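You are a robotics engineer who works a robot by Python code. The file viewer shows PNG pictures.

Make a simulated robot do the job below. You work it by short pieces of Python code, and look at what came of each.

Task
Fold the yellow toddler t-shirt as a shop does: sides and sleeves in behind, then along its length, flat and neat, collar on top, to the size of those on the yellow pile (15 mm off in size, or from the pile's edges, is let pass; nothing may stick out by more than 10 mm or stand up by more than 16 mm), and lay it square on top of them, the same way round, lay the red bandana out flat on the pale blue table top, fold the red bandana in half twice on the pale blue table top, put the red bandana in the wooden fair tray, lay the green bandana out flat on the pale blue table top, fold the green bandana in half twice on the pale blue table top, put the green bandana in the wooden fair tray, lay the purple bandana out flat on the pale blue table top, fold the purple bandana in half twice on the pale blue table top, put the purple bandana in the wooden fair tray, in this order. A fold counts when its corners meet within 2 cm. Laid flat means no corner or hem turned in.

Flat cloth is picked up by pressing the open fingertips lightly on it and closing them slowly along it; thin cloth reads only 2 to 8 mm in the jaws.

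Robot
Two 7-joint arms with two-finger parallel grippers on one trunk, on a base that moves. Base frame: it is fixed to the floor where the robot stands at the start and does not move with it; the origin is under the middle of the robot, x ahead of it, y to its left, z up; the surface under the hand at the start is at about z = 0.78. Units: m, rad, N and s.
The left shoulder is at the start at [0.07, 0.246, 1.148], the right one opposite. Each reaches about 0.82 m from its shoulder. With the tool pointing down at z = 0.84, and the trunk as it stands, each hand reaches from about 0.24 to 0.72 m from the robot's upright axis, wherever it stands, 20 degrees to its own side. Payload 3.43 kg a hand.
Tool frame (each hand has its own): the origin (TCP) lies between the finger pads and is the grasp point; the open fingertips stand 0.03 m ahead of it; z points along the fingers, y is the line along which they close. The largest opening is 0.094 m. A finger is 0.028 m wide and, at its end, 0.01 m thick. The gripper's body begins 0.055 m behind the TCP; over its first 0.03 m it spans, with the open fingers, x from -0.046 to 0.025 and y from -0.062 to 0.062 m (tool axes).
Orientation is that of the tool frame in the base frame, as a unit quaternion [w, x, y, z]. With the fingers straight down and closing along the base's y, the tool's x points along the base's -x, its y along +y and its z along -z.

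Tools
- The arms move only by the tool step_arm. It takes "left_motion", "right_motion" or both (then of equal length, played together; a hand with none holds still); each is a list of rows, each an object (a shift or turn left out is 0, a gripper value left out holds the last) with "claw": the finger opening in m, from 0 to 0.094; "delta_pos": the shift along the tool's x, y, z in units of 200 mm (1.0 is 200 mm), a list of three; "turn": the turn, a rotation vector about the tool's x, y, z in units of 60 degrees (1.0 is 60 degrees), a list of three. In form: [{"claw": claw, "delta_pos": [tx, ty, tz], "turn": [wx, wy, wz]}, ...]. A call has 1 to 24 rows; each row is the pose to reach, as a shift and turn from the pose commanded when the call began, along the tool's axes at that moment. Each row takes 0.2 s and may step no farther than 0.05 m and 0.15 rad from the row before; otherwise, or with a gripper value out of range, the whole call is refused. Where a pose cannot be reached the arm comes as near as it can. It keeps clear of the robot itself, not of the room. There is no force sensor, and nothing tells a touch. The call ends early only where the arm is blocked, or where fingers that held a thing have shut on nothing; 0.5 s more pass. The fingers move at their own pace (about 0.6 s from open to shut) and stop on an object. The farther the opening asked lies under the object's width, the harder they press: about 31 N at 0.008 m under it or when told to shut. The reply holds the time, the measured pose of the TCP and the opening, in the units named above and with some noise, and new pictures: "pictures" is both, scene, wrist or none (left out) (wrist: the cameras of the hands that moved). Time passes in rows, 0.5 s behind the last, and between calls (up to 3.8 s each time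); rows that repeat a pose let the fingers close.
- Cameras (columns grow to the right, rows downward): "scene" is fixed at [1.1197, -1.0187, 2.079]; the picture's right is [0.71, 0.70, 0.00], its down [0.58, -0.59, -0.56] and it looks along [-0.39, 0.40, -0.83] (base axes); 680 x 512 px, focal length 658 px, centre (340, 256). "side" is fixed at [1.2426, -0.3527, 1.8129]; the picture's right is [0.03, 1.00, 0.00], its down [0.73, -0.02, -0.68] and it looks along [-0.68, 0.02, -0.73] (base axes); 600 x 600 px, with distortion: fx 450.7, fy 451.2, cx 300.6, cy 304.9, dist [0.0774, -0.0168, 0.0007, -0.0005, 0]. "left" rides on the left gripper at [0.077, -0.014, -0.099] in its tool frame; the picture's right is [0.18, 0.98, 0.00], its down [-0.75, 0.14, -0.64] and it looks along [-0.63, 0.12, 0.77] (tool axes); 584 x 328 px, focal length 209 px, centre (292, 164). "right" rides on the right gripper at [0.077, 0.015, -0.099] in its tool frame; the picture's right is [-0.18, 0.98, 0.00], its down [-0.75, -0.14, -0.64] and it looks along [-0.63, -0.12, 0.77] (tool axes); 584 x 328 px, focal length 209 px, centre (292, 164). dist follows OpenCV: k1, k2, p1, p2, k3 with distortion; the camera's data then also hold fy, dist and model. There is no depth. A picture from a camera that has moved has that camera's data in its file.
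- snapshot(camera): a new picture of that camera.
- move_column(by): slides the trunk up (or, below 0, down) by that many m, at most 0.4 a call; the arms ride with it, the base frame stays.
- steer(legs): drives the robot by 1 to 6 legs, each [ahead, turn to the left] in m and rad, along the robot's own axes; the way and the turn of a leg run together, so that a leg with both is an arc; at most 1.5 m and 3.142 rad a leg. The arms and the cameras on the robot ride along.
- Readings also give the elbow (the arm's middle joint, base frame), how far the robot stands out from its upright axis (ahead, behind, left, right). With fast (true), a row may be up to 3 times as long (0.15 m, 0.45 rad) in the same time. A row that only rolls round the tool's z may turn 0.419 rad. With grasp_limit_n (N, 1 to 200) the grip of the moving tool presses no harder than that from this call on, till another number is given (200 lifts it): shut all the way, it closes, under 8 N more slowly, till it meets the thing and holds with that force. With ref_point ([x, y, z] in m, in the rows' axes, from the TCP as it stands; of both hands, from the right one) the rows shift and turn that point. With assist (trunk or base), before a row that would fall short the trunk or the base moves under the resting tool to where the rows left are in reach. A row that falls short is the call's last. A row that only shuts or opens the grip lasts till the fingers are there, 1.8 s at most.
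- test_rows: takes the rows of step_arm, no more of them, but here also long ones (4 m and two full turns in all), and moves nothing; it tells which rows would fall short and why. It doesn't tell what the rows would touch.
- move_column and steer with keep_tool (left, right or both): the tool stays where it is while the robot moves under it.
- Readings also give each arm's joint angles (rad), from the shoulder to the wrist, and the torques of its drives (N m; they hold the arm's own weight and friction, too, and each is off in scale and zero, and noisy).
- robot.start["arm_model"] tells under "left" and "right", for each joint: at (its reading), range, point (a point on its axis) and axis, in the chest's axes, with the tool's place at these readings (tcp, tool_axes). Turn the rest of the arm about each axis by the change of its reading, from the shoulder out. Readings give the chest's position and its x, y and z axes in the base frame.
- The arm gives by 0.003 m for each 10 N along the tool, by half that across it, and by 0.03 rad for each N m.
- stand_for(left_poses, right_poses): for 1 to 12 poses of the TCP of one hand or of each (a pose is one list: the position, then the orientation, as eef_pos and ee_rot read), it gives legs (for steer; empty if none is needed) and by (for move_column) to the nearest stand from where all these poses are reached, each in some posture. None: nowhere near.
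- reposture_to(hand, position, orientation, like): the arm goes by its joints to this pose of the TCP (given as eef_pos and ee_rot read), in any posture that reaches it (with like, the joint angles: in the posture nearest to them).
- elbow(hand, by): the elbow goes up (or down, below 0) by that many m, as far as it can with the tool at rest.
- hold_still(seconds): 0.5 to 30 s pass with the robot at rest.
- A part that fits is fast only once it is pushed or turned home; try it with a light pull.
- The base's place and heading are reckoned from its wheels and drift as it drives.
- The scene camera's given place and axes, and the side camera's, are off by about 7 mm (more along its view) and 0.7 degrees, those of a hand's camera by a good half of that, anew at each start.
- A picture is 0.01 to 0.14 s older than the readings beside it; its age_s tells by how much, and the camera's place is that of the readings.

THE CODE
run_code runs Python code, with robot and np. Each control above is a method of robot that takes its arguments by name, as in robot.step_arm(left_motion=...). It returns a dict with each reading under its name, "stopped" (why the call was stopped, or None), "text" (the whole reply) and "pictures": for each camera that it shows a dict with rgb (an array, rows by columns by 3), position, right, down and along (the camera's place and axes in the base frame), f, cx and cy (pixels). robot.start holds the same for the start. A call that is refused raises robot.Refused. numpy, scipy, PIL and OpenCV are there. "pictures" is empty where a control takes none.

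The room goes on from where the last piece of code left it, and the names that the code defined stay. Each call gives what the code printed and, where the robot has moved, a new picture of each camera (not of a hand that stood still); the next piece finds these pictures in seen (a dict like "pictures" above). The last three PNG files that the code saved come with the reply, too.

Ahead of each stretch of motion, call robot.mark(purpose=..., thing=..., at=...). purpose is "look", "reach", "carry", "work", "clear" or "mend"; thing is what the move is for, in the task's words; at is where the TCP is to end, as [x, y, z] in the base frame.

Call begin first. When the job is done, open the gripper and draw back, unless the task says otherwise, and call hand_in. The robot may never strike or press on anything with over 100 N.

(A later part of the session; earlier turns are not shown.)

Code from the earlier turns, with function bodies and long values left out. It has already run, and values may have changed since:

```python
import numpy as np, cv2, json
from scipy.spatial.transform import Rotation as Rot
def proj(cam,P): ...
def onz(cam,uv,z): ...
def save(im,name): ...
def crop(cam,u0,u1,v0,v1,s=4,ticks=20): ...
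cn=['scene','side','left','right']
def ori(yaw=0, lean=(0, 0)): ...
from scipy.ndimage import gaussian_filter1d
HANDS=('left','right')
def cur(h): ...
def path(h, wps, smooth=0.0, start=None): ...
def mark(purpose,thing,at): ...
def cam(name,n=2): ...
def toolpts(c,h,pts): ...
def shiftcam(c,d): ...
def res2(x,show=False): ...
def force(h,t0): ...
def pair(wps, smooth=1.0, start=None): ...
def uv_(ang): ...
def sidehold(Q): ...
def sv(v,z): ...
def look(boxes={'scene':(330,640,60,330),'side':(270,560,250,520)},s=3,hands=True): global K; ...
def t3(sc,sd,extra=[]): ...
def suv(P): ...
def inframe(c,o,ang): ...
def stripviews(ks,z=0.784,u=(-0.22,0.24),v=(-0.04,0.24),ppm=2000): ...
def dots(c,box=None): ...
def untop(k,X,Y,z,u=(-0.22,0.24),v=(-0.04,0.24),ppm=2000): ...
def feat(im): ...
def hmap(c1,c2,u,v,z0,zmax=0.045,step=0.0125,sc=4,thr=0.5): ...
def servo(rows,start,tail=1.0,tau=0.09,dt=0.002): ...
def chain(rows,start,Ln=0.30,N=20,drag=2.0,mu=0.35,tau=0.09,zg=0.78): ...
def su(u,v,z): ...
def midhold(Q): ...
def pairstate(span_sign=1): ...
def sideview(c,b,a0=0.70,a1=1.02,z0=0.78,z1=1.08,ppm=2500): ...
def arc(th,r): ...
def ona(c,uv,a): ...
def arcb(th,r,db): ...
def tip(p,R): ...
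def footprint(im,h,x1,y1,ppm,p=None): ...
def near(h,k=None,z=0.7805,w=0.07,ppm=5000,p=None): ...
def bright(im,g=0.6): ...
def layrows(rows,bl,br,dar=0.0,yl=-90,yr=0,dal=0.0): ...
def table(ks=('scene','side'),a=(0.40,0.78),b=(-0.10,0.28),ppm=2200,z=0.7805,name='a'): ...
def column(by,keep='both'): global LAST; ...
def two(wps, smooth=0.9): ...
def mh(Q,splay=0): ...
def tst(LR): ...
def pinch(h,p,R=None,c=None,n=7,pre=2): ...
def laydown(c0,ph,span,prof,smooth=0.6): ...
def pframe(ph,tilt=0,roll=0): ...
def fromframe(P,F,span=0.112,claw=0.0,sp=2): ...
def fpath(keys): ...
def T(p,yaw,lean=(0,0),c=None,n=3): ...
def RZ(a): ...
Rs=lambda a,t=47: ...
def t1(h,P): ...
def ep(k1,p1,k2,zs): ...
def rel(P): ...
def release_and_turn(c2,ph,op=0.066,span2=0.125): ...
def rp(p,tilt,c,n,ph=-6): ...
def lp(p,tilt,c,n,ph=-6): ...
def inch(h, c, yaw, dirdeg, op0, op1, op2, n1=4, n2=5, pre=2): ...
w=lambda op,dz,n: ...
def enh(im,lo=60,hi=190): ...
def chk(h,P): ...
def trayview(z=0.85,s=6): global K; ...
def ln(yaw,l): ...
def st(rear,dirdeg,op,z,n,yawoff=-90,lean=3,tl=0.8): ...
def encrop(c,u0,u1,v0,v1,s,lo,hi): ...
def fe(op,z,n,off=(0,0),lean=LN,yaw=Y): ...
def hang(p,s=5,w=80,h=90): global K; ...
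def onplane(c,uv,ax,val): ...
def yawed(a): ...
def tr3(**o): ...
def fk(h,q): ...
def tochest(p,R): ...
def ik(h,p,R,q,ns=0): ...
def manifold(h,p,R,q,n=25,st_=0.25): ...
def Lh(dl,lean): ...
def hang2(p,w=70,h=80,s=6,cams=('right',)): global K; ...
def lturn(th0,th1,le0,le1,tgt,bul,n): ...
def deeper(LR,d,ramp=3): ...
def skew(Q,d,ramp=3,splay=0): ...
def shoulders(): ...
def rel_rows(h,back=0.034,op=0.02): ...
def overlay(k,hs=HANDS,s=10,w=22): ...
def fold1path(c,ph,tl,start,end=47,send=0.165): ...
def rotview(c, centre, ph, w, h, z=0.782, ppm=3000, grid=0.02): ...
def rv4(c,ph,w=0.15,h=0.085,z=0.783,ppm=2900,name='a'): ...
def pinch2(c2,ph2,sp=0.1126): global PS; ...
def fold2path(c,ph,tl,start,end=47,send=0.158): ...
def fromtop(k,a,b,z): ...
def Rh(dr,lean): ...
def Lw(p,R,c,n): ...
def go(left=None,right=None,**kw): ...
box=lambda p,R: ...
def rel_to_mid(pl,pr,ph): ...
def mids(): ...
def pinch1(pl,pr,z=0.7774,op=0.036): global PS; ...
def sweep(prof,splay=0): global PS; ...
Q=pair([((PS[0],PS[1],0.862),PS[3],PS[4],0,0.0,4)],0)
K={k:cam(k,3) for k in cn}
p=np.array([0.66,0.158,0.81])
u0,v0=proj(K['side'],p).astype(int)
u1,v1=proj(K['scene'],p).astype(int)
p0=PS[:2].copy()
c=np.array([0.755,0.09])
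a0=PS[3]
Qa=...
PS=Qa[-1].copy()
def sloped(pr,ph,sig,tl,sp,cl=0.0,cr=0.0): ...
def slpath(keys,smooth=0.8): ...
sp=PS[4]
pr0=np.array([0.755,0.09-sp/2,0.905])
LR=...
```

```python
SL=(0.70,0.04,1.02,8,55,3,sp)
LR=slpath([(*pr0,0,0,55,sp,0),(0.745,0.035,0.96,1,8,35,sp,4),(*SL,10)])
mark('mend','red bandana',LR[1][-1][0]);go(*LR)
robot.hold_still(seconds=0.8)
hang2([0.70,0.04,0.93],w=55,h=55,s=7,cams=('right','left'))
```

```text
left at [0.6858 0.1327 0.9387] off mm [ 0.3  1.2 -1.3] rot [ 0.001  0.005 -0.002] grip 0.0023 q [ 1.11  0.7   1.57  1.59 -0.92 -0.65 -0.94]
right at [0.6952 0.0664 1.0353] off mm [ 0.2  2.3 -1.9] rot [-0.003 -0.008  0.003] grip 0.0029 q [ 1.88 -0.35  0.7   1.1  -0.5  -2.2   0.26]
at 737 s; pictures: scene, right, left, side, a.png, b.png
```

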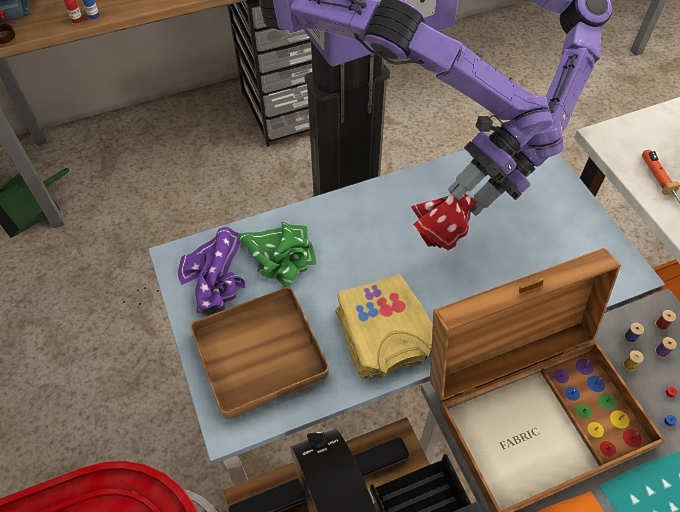

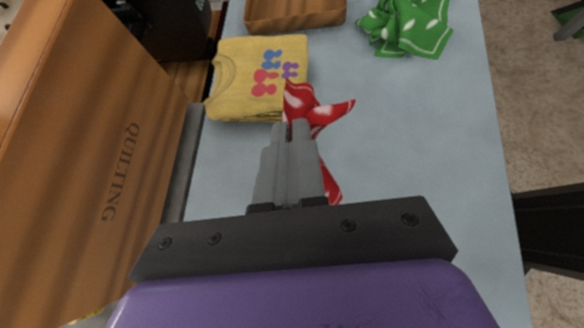

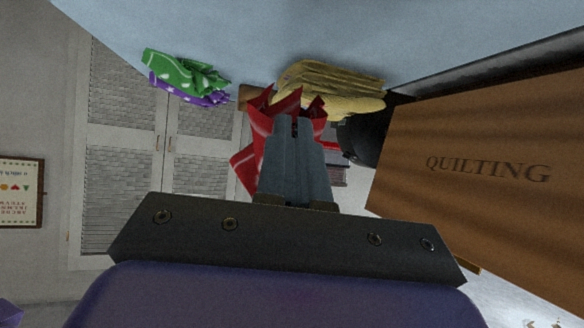

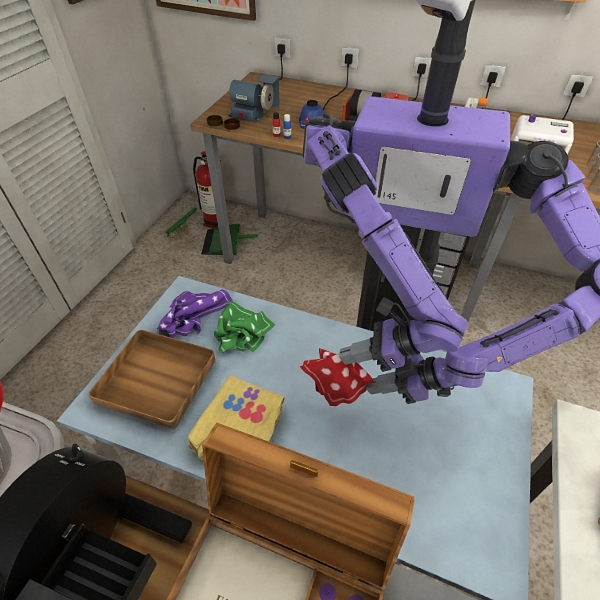

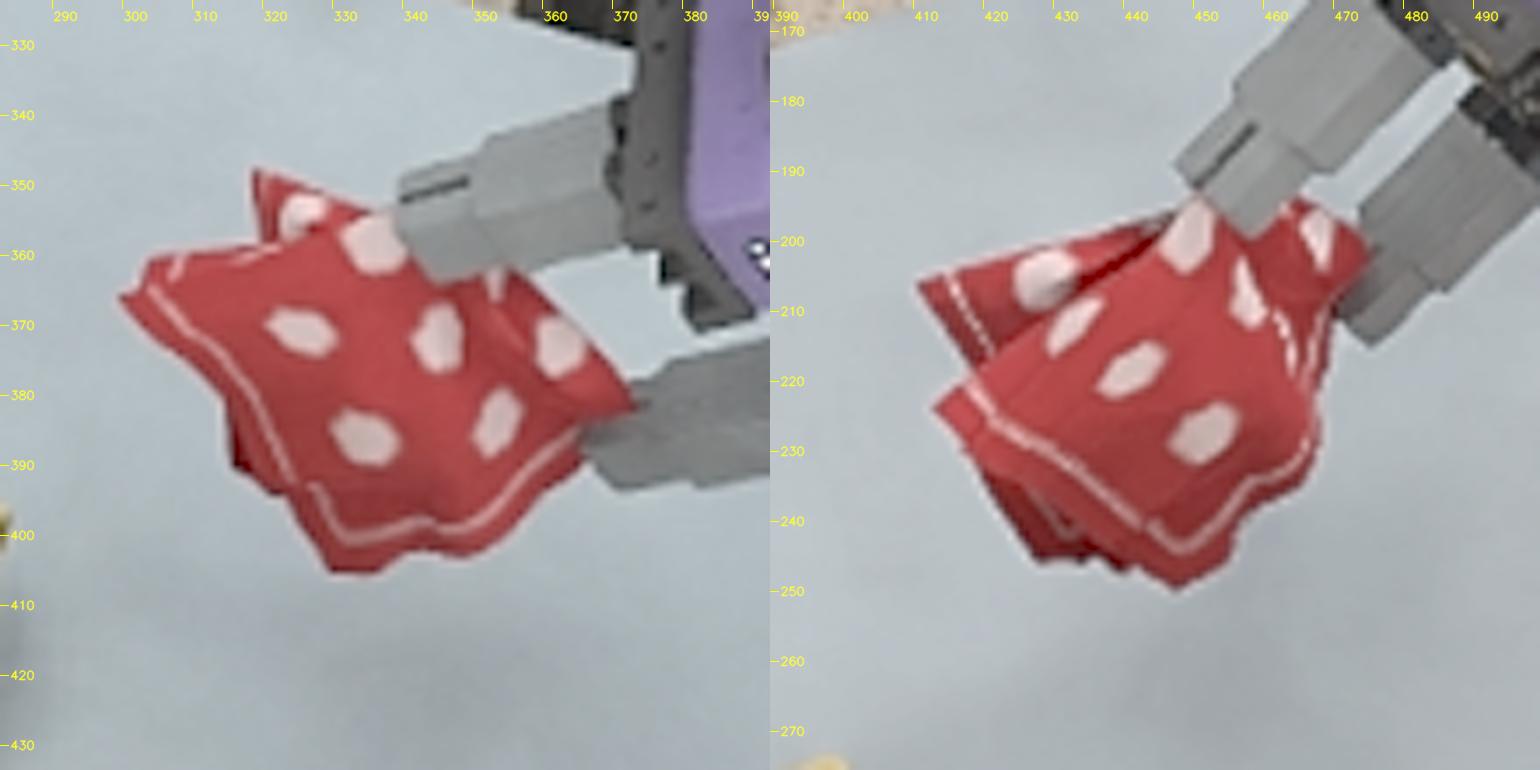

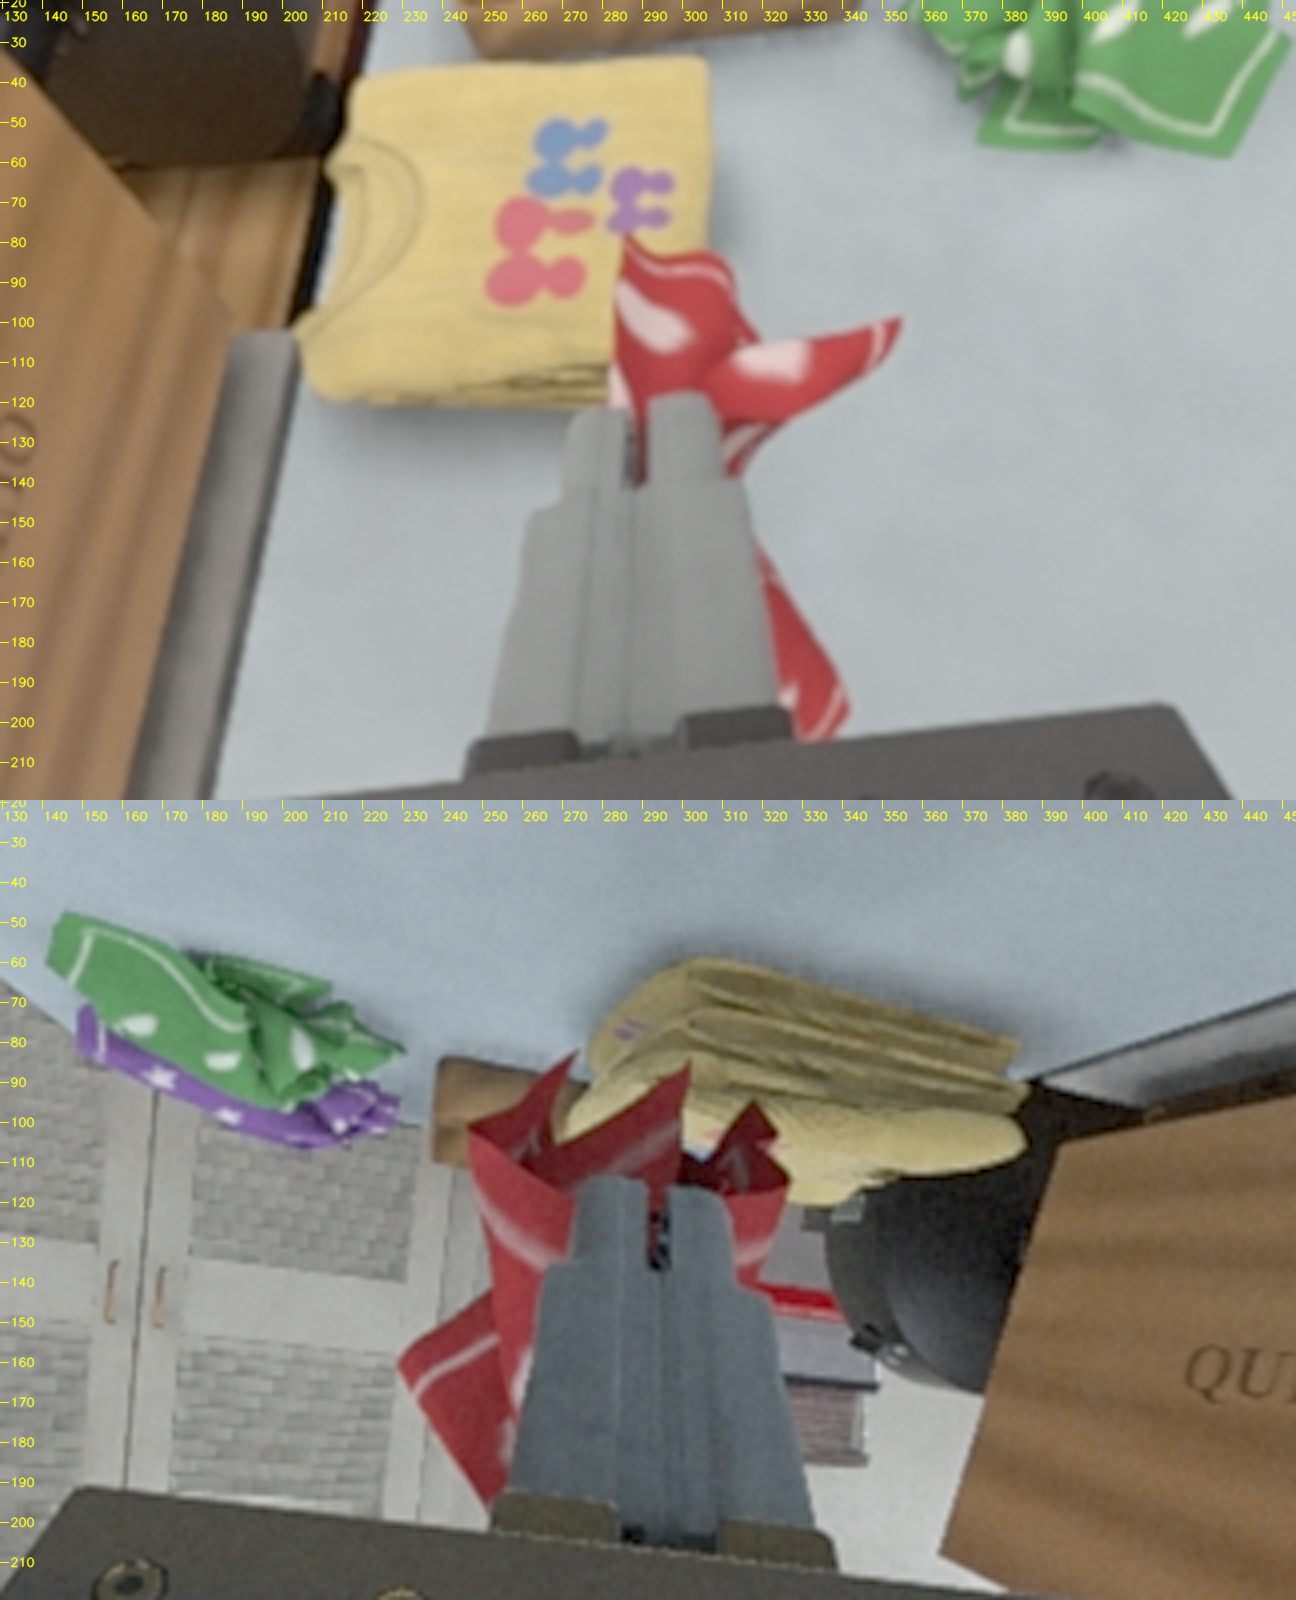

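```python
p,R,_=cur('left')
Lp=path('left',[(p,R,0.04,3),(p-0.035*R[:,2]+0.012*R[:,0],R,0.05,4)],0)
mark('mend','red bandana',Lp[-1][0]);go(Lp)
robot.hold_still(seconds=0.8)
hang2([0.70,0.04,0.93],w=55,h=55,s=7,cams=('right',))
save(cv2.convertScaleAbs(crop(K['left'],210,370,50,200,9,10),alpha=1.7),'b')
```

```text
left at [0.6796 0.1676 0.9492] off mm [ 0.8  1.2 -1. ] rot [ 0.001  0.005 -0.002] grip 0.0502 q [ 1.11  0.8   1.59  1.65 -0.86 -0.7  -0.99]
at 740 s; pictures: scene, left, side, a.png, b.png
```

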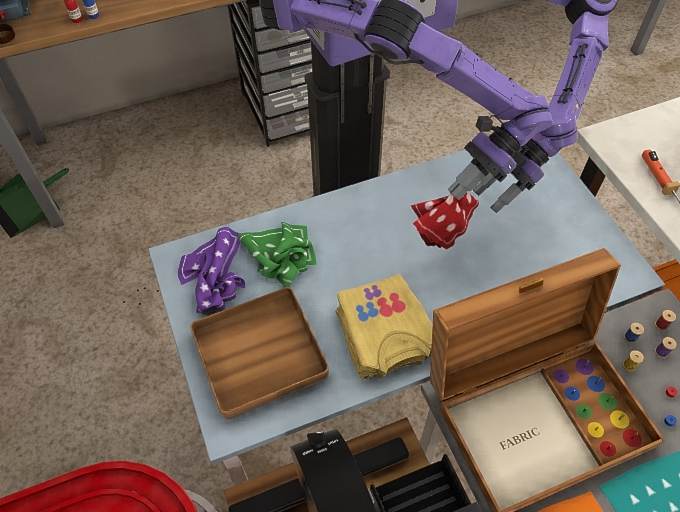

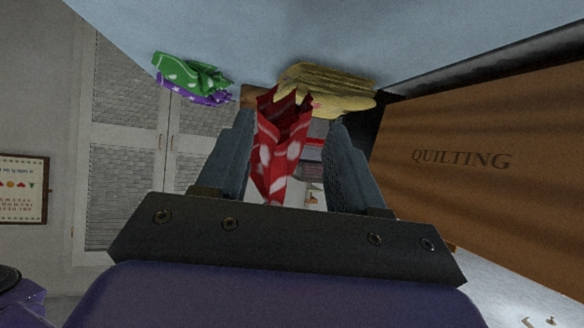

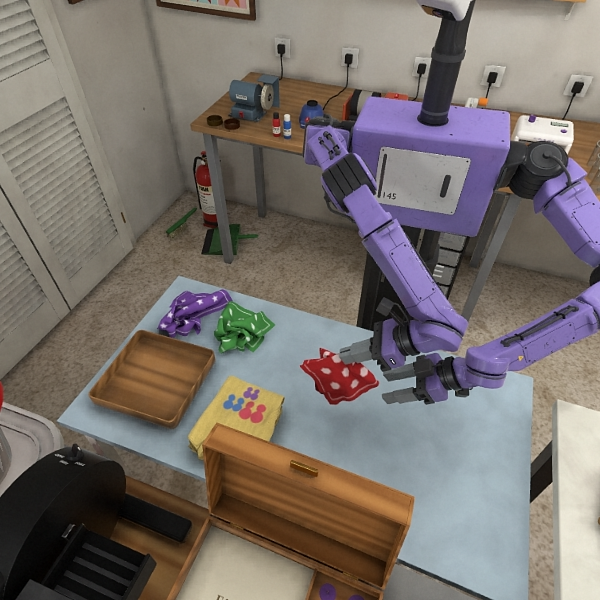

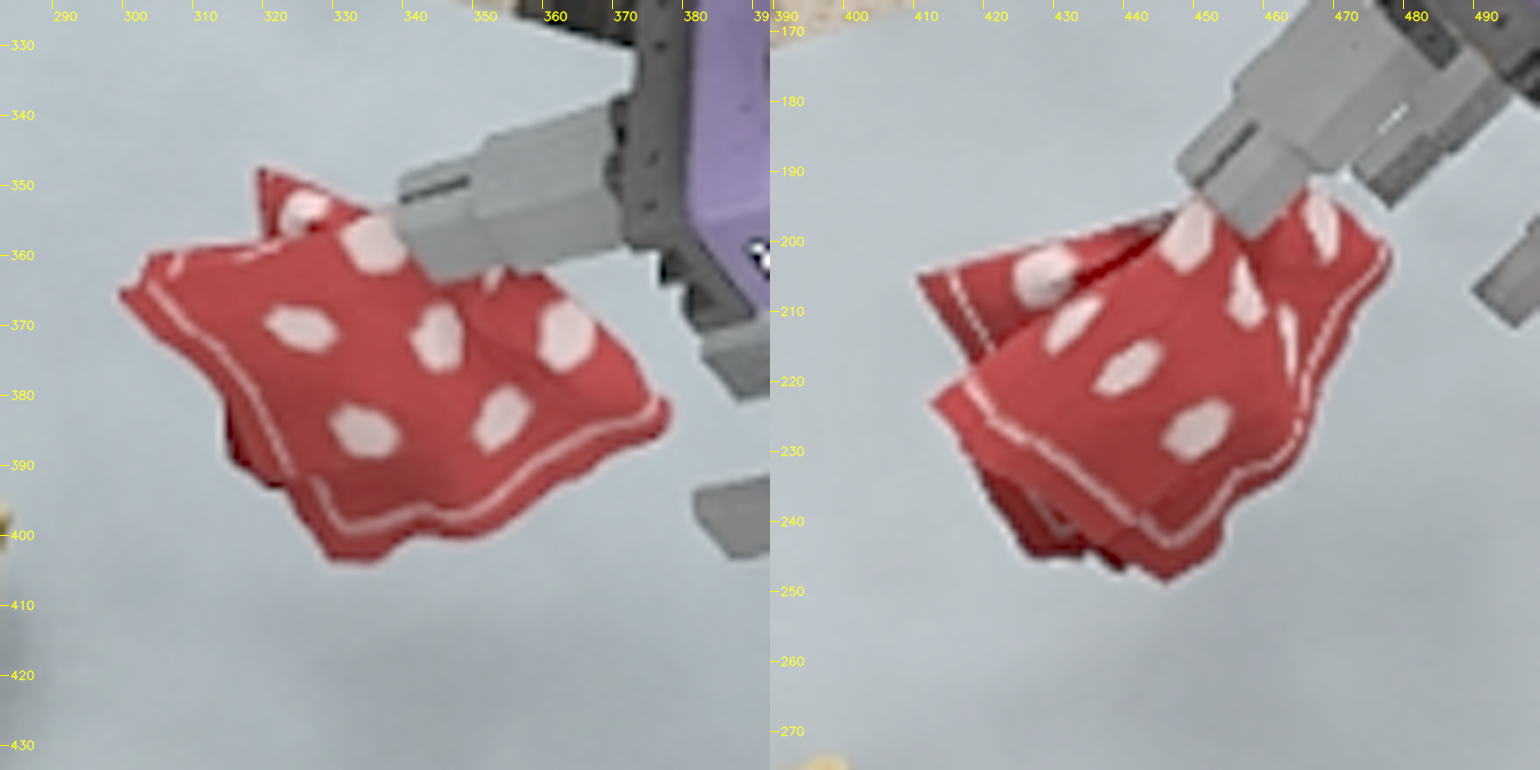

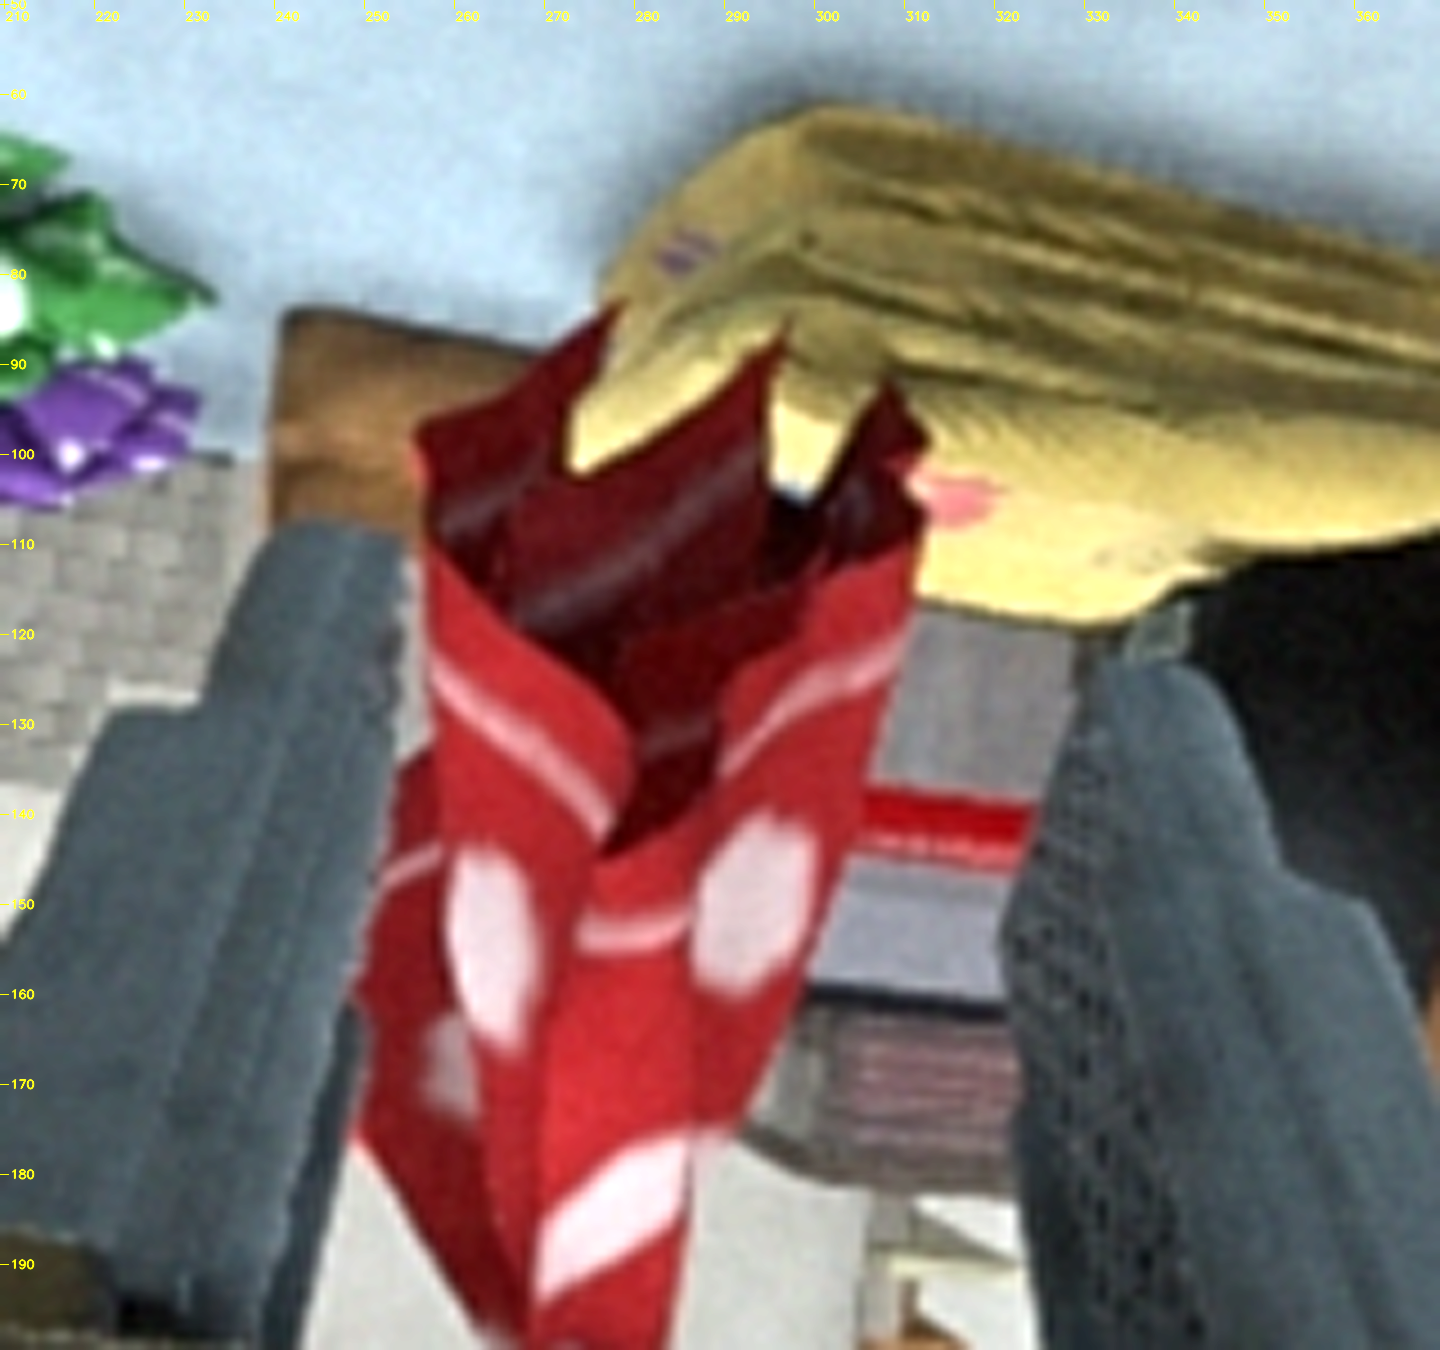

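```python
Rp=path('right',[T((0.70,-0.005,1.115),90,(0,-8),0.0,10)],0)
Rg=ori(-90,(0,-78))
Lp=path('left',[Lw((0.685,0.19,0.95),Rg,0.04,5),Lw((0.69,0.17,0.975),Rg,0.03,5)],0.6)
mark('mend','red bandana',Lp[-1][0]);go(Lp,Rp)
robot.hold_still(seconds=0.8)
hang2([0.70,0.04,1.03],w=55,h=55,s=7,cams=('right',))
save(cv2.convertScaleAbs(crop(K['left'],210,370,60,210,9,10),alpha=1.7),'b')
```

```text
left at [0.6915 0.201  0.9798] off mm [ 1.5  1.7 -1.4] rot [ 0.003  0.006 -0.007] grip 0.0293 q [ 0.89  0.73  1.89  1.33 -0.2  -1.23 -1.41]
right at [0.6995 0.0029 1.1436] off mm [-0.5  3.7 -1.1] rot [-0.007 -0.004 -0.   ] grip 0.0029 q [ 2.08  0.46  1.13  1.58 -0.61 -1.83  0.08]
at 744 s; pictures: scene, right, left, side, a.png, b.png
```

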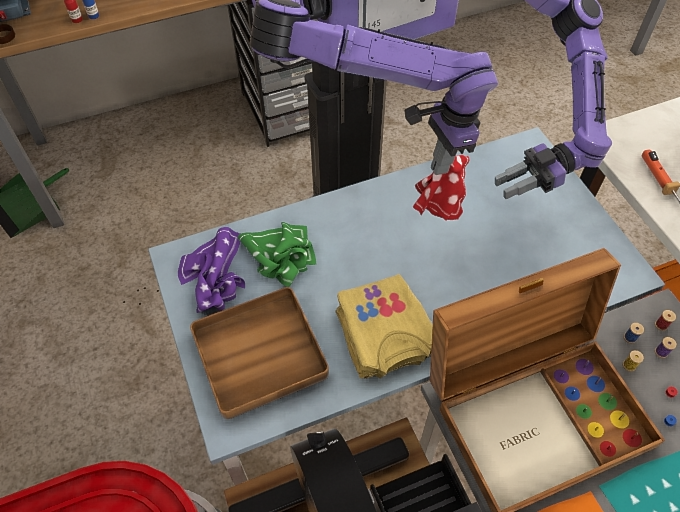

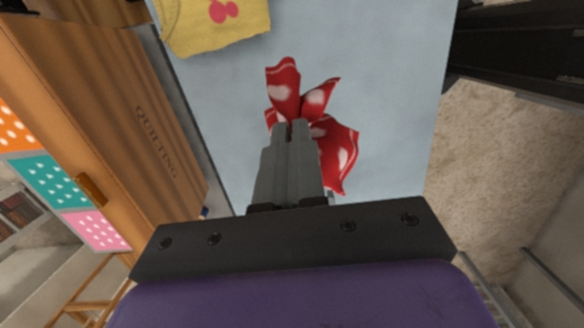

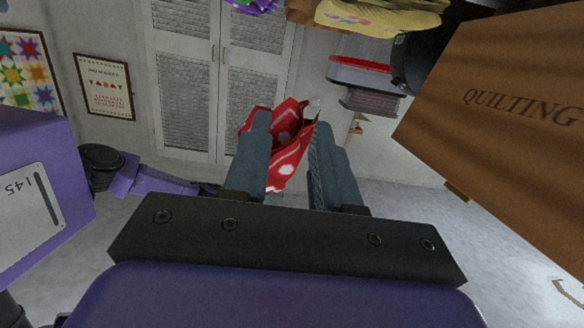

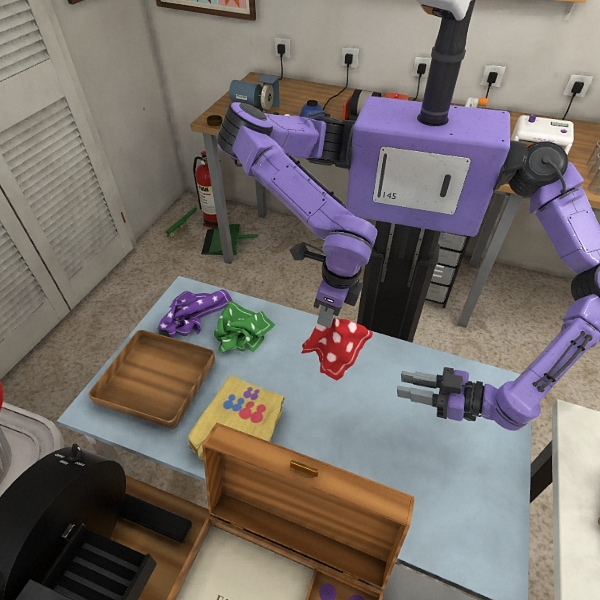

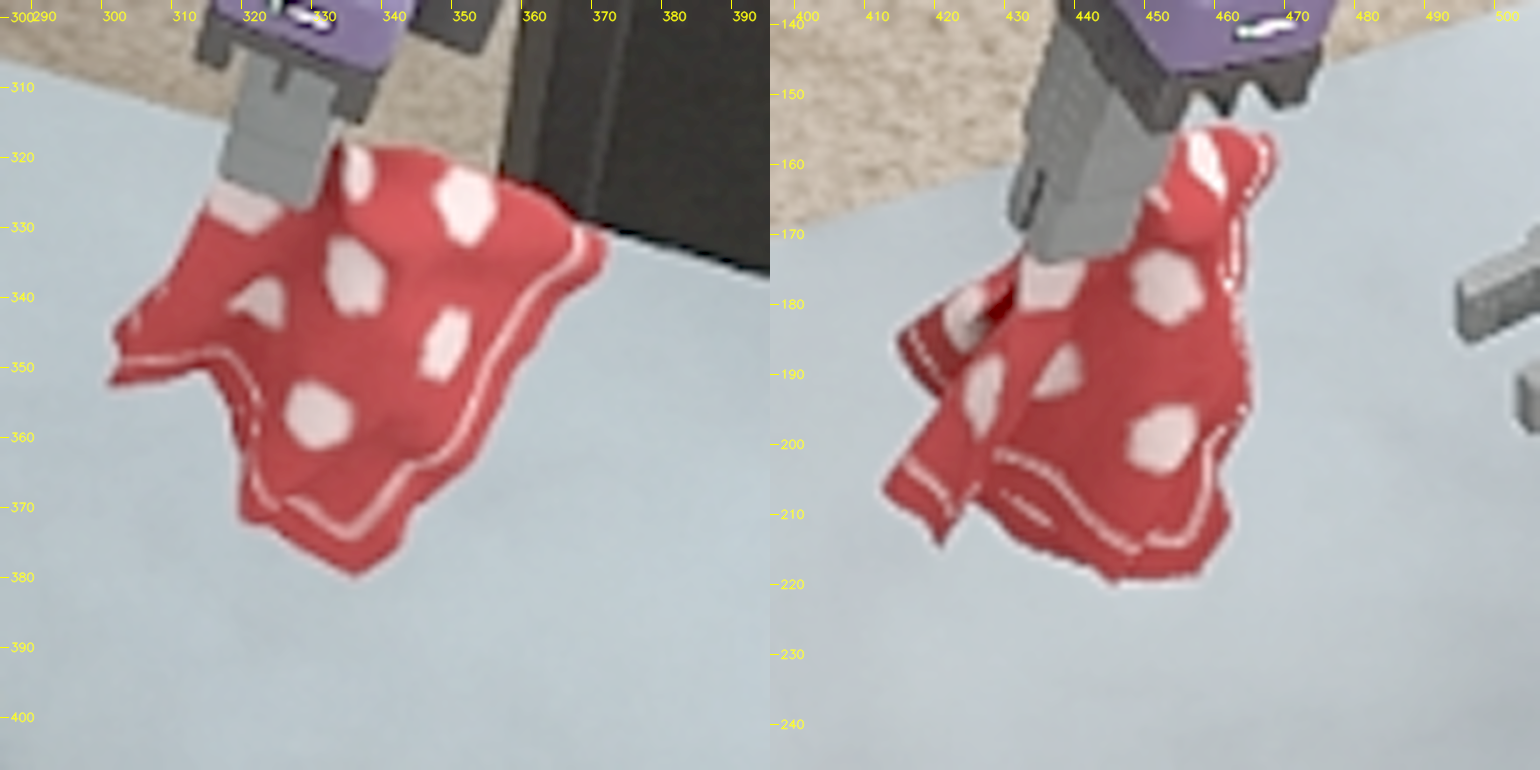

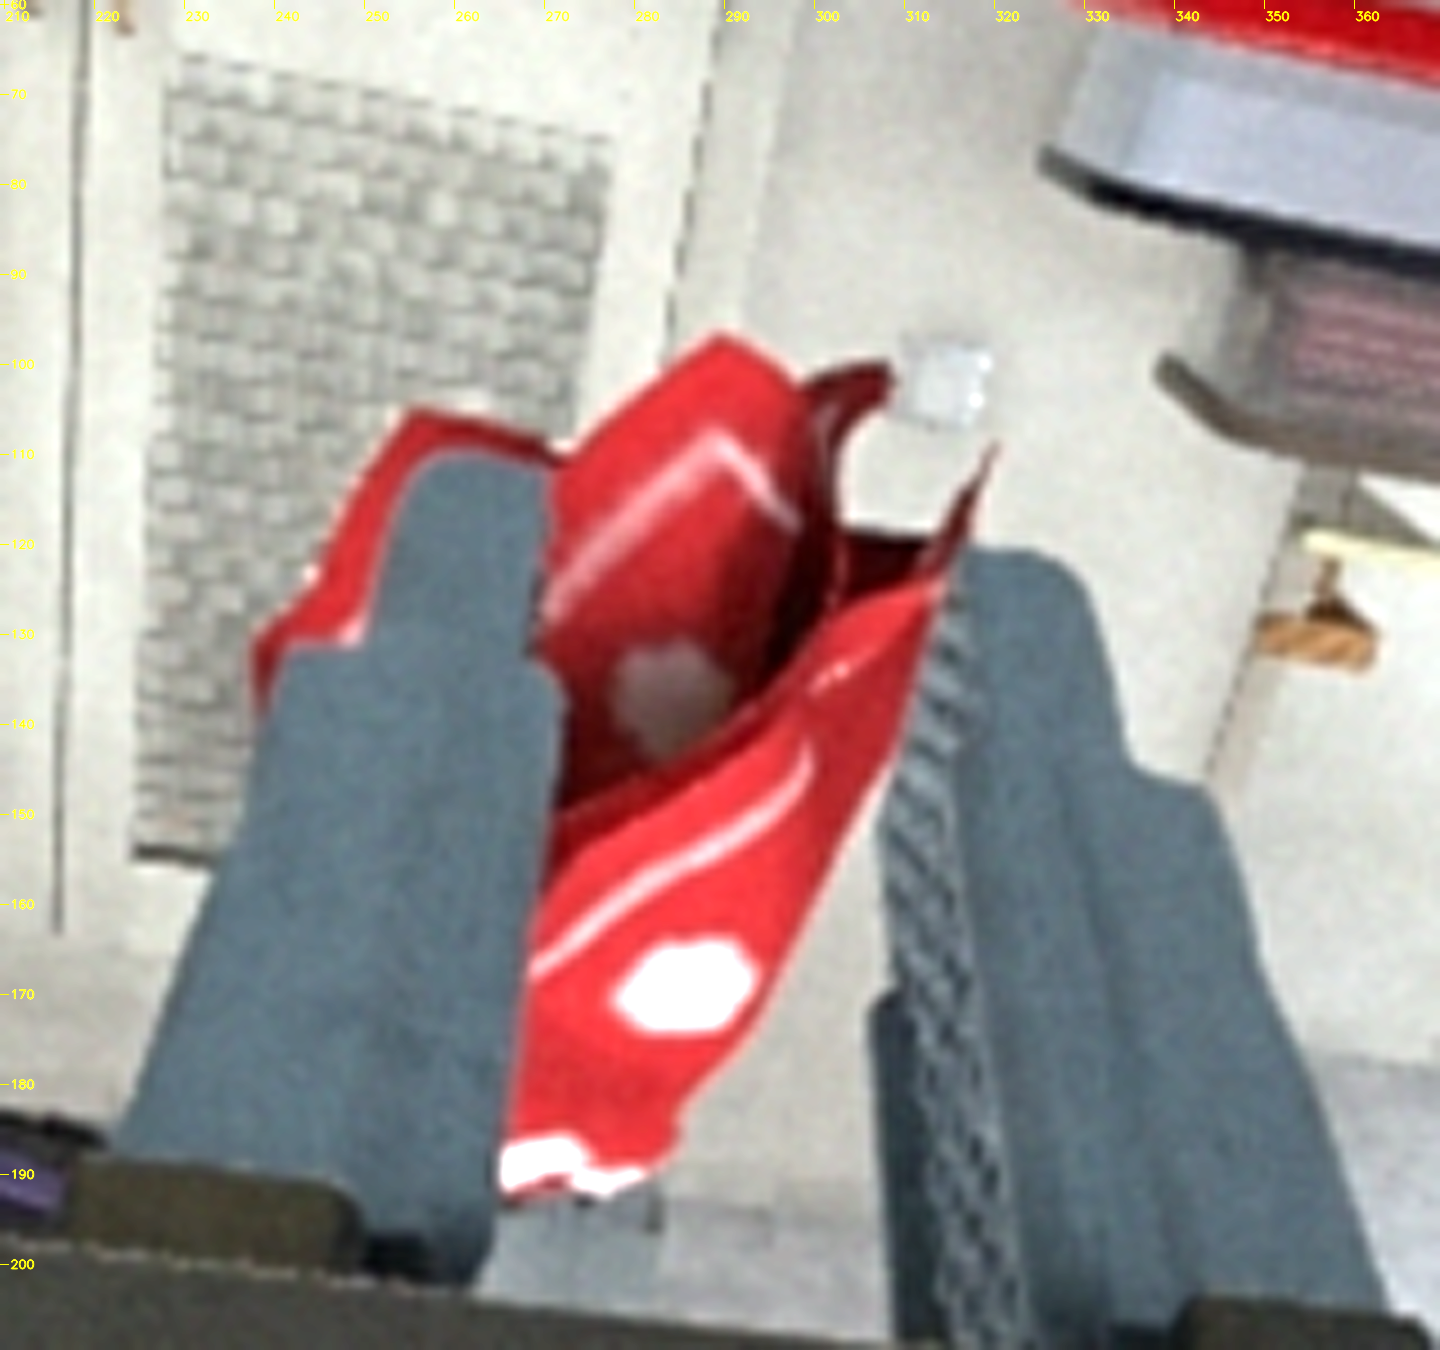

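```python
c4=tr3(side=(336.3,380),scene=(457.5,218.5),left=(320,109))
tr3(side=(335.5,374),scene=(455,214))
tr3(side=(342.5,374),scene=(462,211))
tr3(side=(353,363),scene=(465,195))
tr3(side=(320,372),scene=(440,215))
tr3(scene=(446,220),left=(308,100))
print(np.round(onz(K['left'],np.array([289.5,97.5]),0.955),3))
```

```text
[0.7353 0.0446 0.9776] [(-0.1, -0.0), (0.3, 0.4), (-0.7, 0.1)] {'right': (275.2, 130.0)}
[0.7281 0.04   0.988 ] [(-0.0, 0.0), (-0.0, -0.0)] {'left': (311.6, 115.1), 'right': (278.8, 129.0)}
[0.7284 0.055  0.9938] [(-0.2, 0.7), (-0.2, -0.7)] {'left': (312.1, 122.6), 'right': (280.5, 140.8)}
[0.7066 0.0702 1.0145] [(-0.2, 0.5), (-0.1, -0.5)] {'left': (292.7, 139.1), 'right': (297.8, 155.7)}
[0.7285 0.0067 0.9901] [(1.0, -3.1), (1.0, 3.2)] {'left': (308.7, 110.9), 'right': (272.9, 105.2)}
[0.7229 0.0232 0.9717] [(-0.3, -0.7), (1.2, -0.4)] {'side': (328.5, 374.0), 'right': (281.0, 112.6)}
[0.689 0.138 0.955]
at 744 s; pictures: none, as the robot has not moved
```

```python
Rg=Rot.from_euler('y',-20,degrees=True).as_matrix()@ori(-90,(0,-96));print(np.round(Rg,2))
tg=np.array([0.727,0.033,0.994])
Lp=path('left',[Lw(tg-0.055*Rg[:,2],Rg,0.024,6),Lw(tg,Rg,0.022,5)],0.4)
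print(t1('left',Lp))
mark('mend','red bandana',Lp[-1][0]);go(Lp)
hang2([0.72,0.04,1.0],w=45,h=45,s=9,cams=('right',))
save(cv2.convertScaleAbs(crop(K['left'],220,370,70,210,9,10),alpha=1.7),'b')
```

```text
[[ 0.34  0.94 -0.04]
 [-0.1  -0.   -0.99]
 [-0.93  0.34  0.1 ]]
every row is in reach
left at [0.7292 0.0638 0.9895] off mm [ 1.1  0.9 -1.6] rot [ 0.009  0.003 -0.006] grip 0.0232 q [ 0.85  0.22  2.03  0.86 -0.09 -1.37 -1.86]
at 747 s; pictures: scene, left, side, a.png, b.png
```

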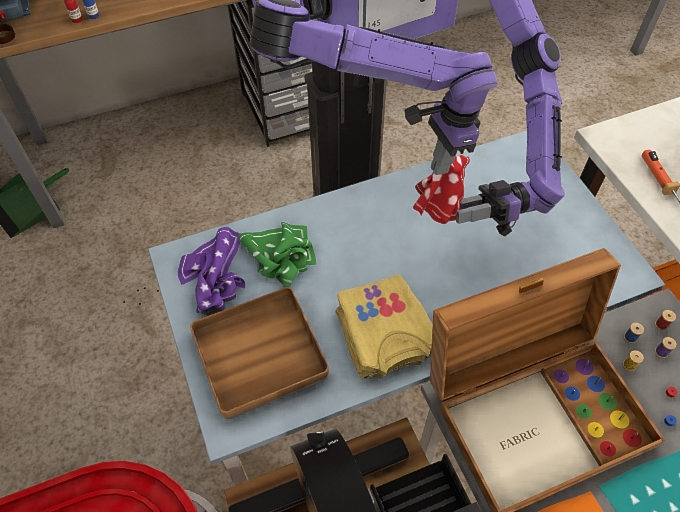

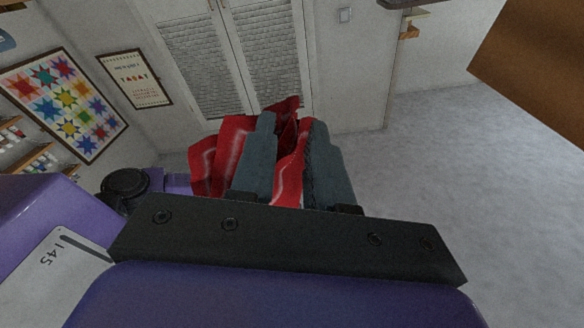

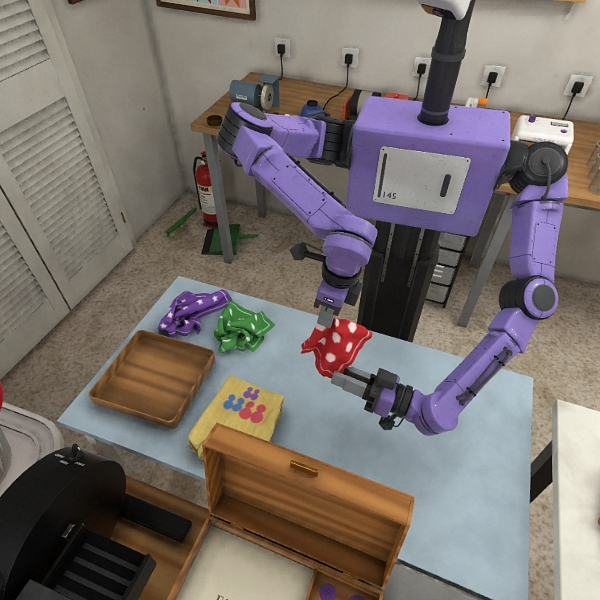

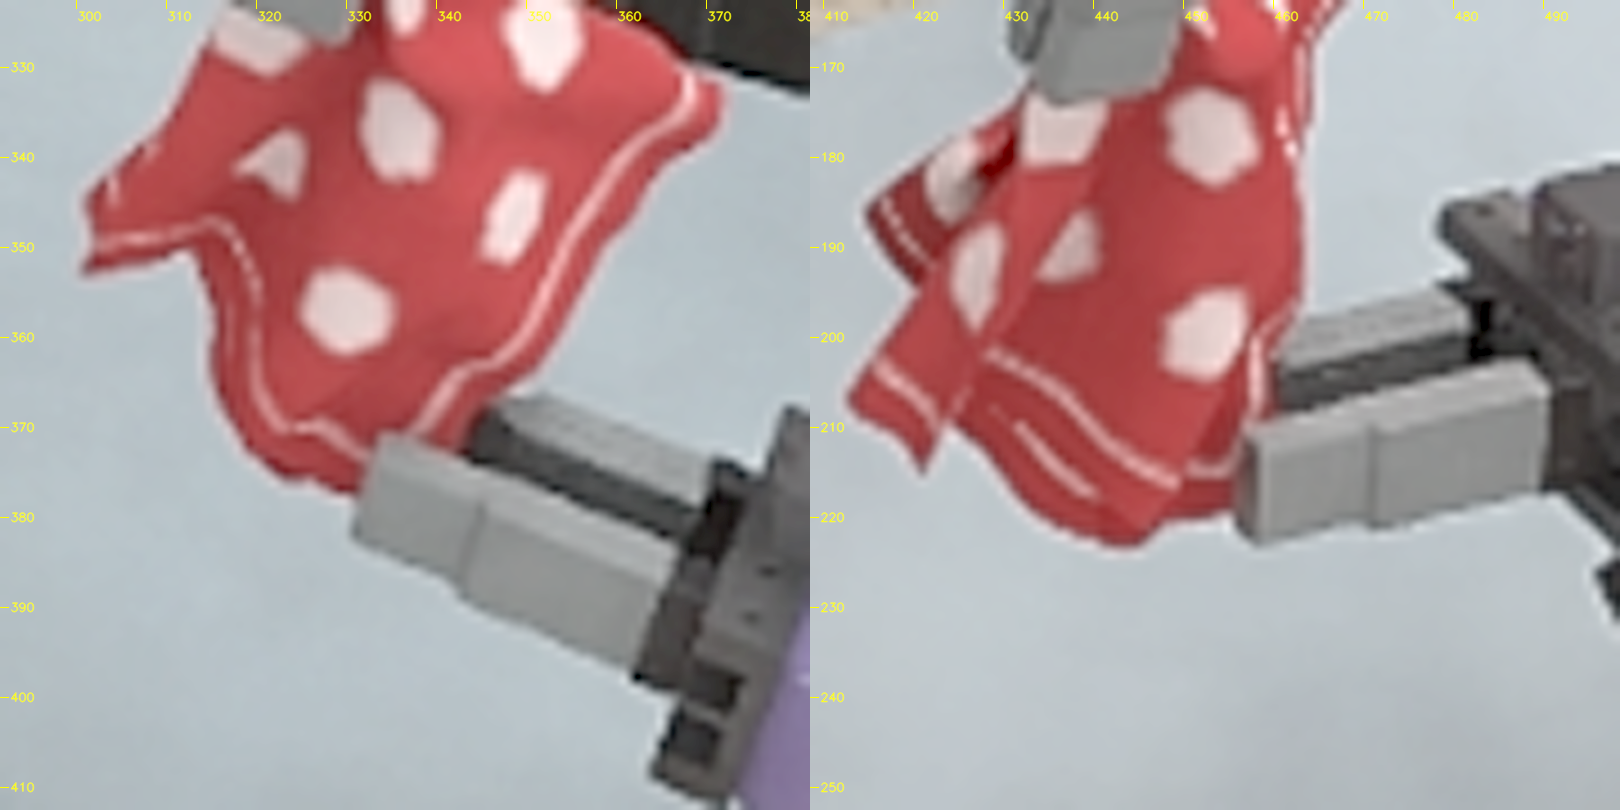

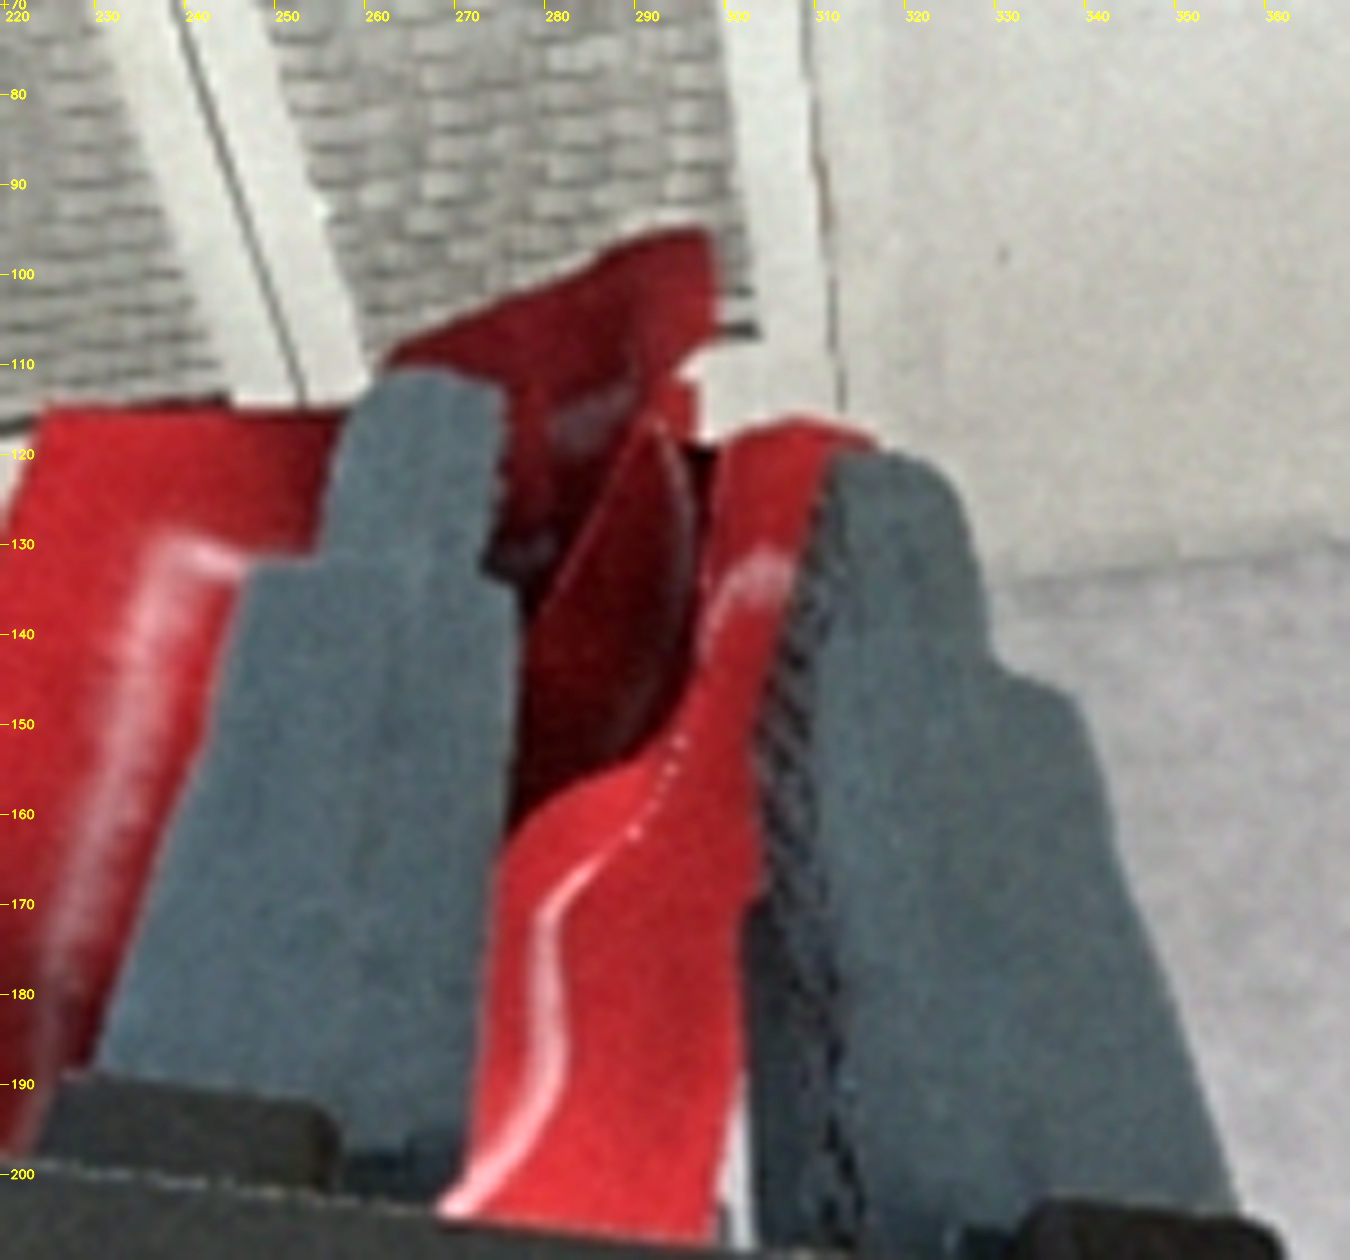

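```python
Lp=path('left',[Lw(tg-0.03*Rg[:,2]+0.005*Rg[:,1],Rg,0.03,4)],0)
go(Lp)
hang2([0.72,0.04,1.0],w=45,h=45,s=9,cams=('right',))
save(cv2.convertScaleAbs(crop(K['left'],220,370,70,210,9,10),alpha=1.7),'b')
```

```text
left at [0.7347 0.0937 0.9883] off mm [ 0.9  1.  -1.5] rot [ 0.008  0.005 -0.004] grip 0.0302 q [ 0.84  0.25  2.08  0.84 -0.09 -1.46 -1.82]
at 749 s; pictures: scene, left, side, a.png, b.png
```

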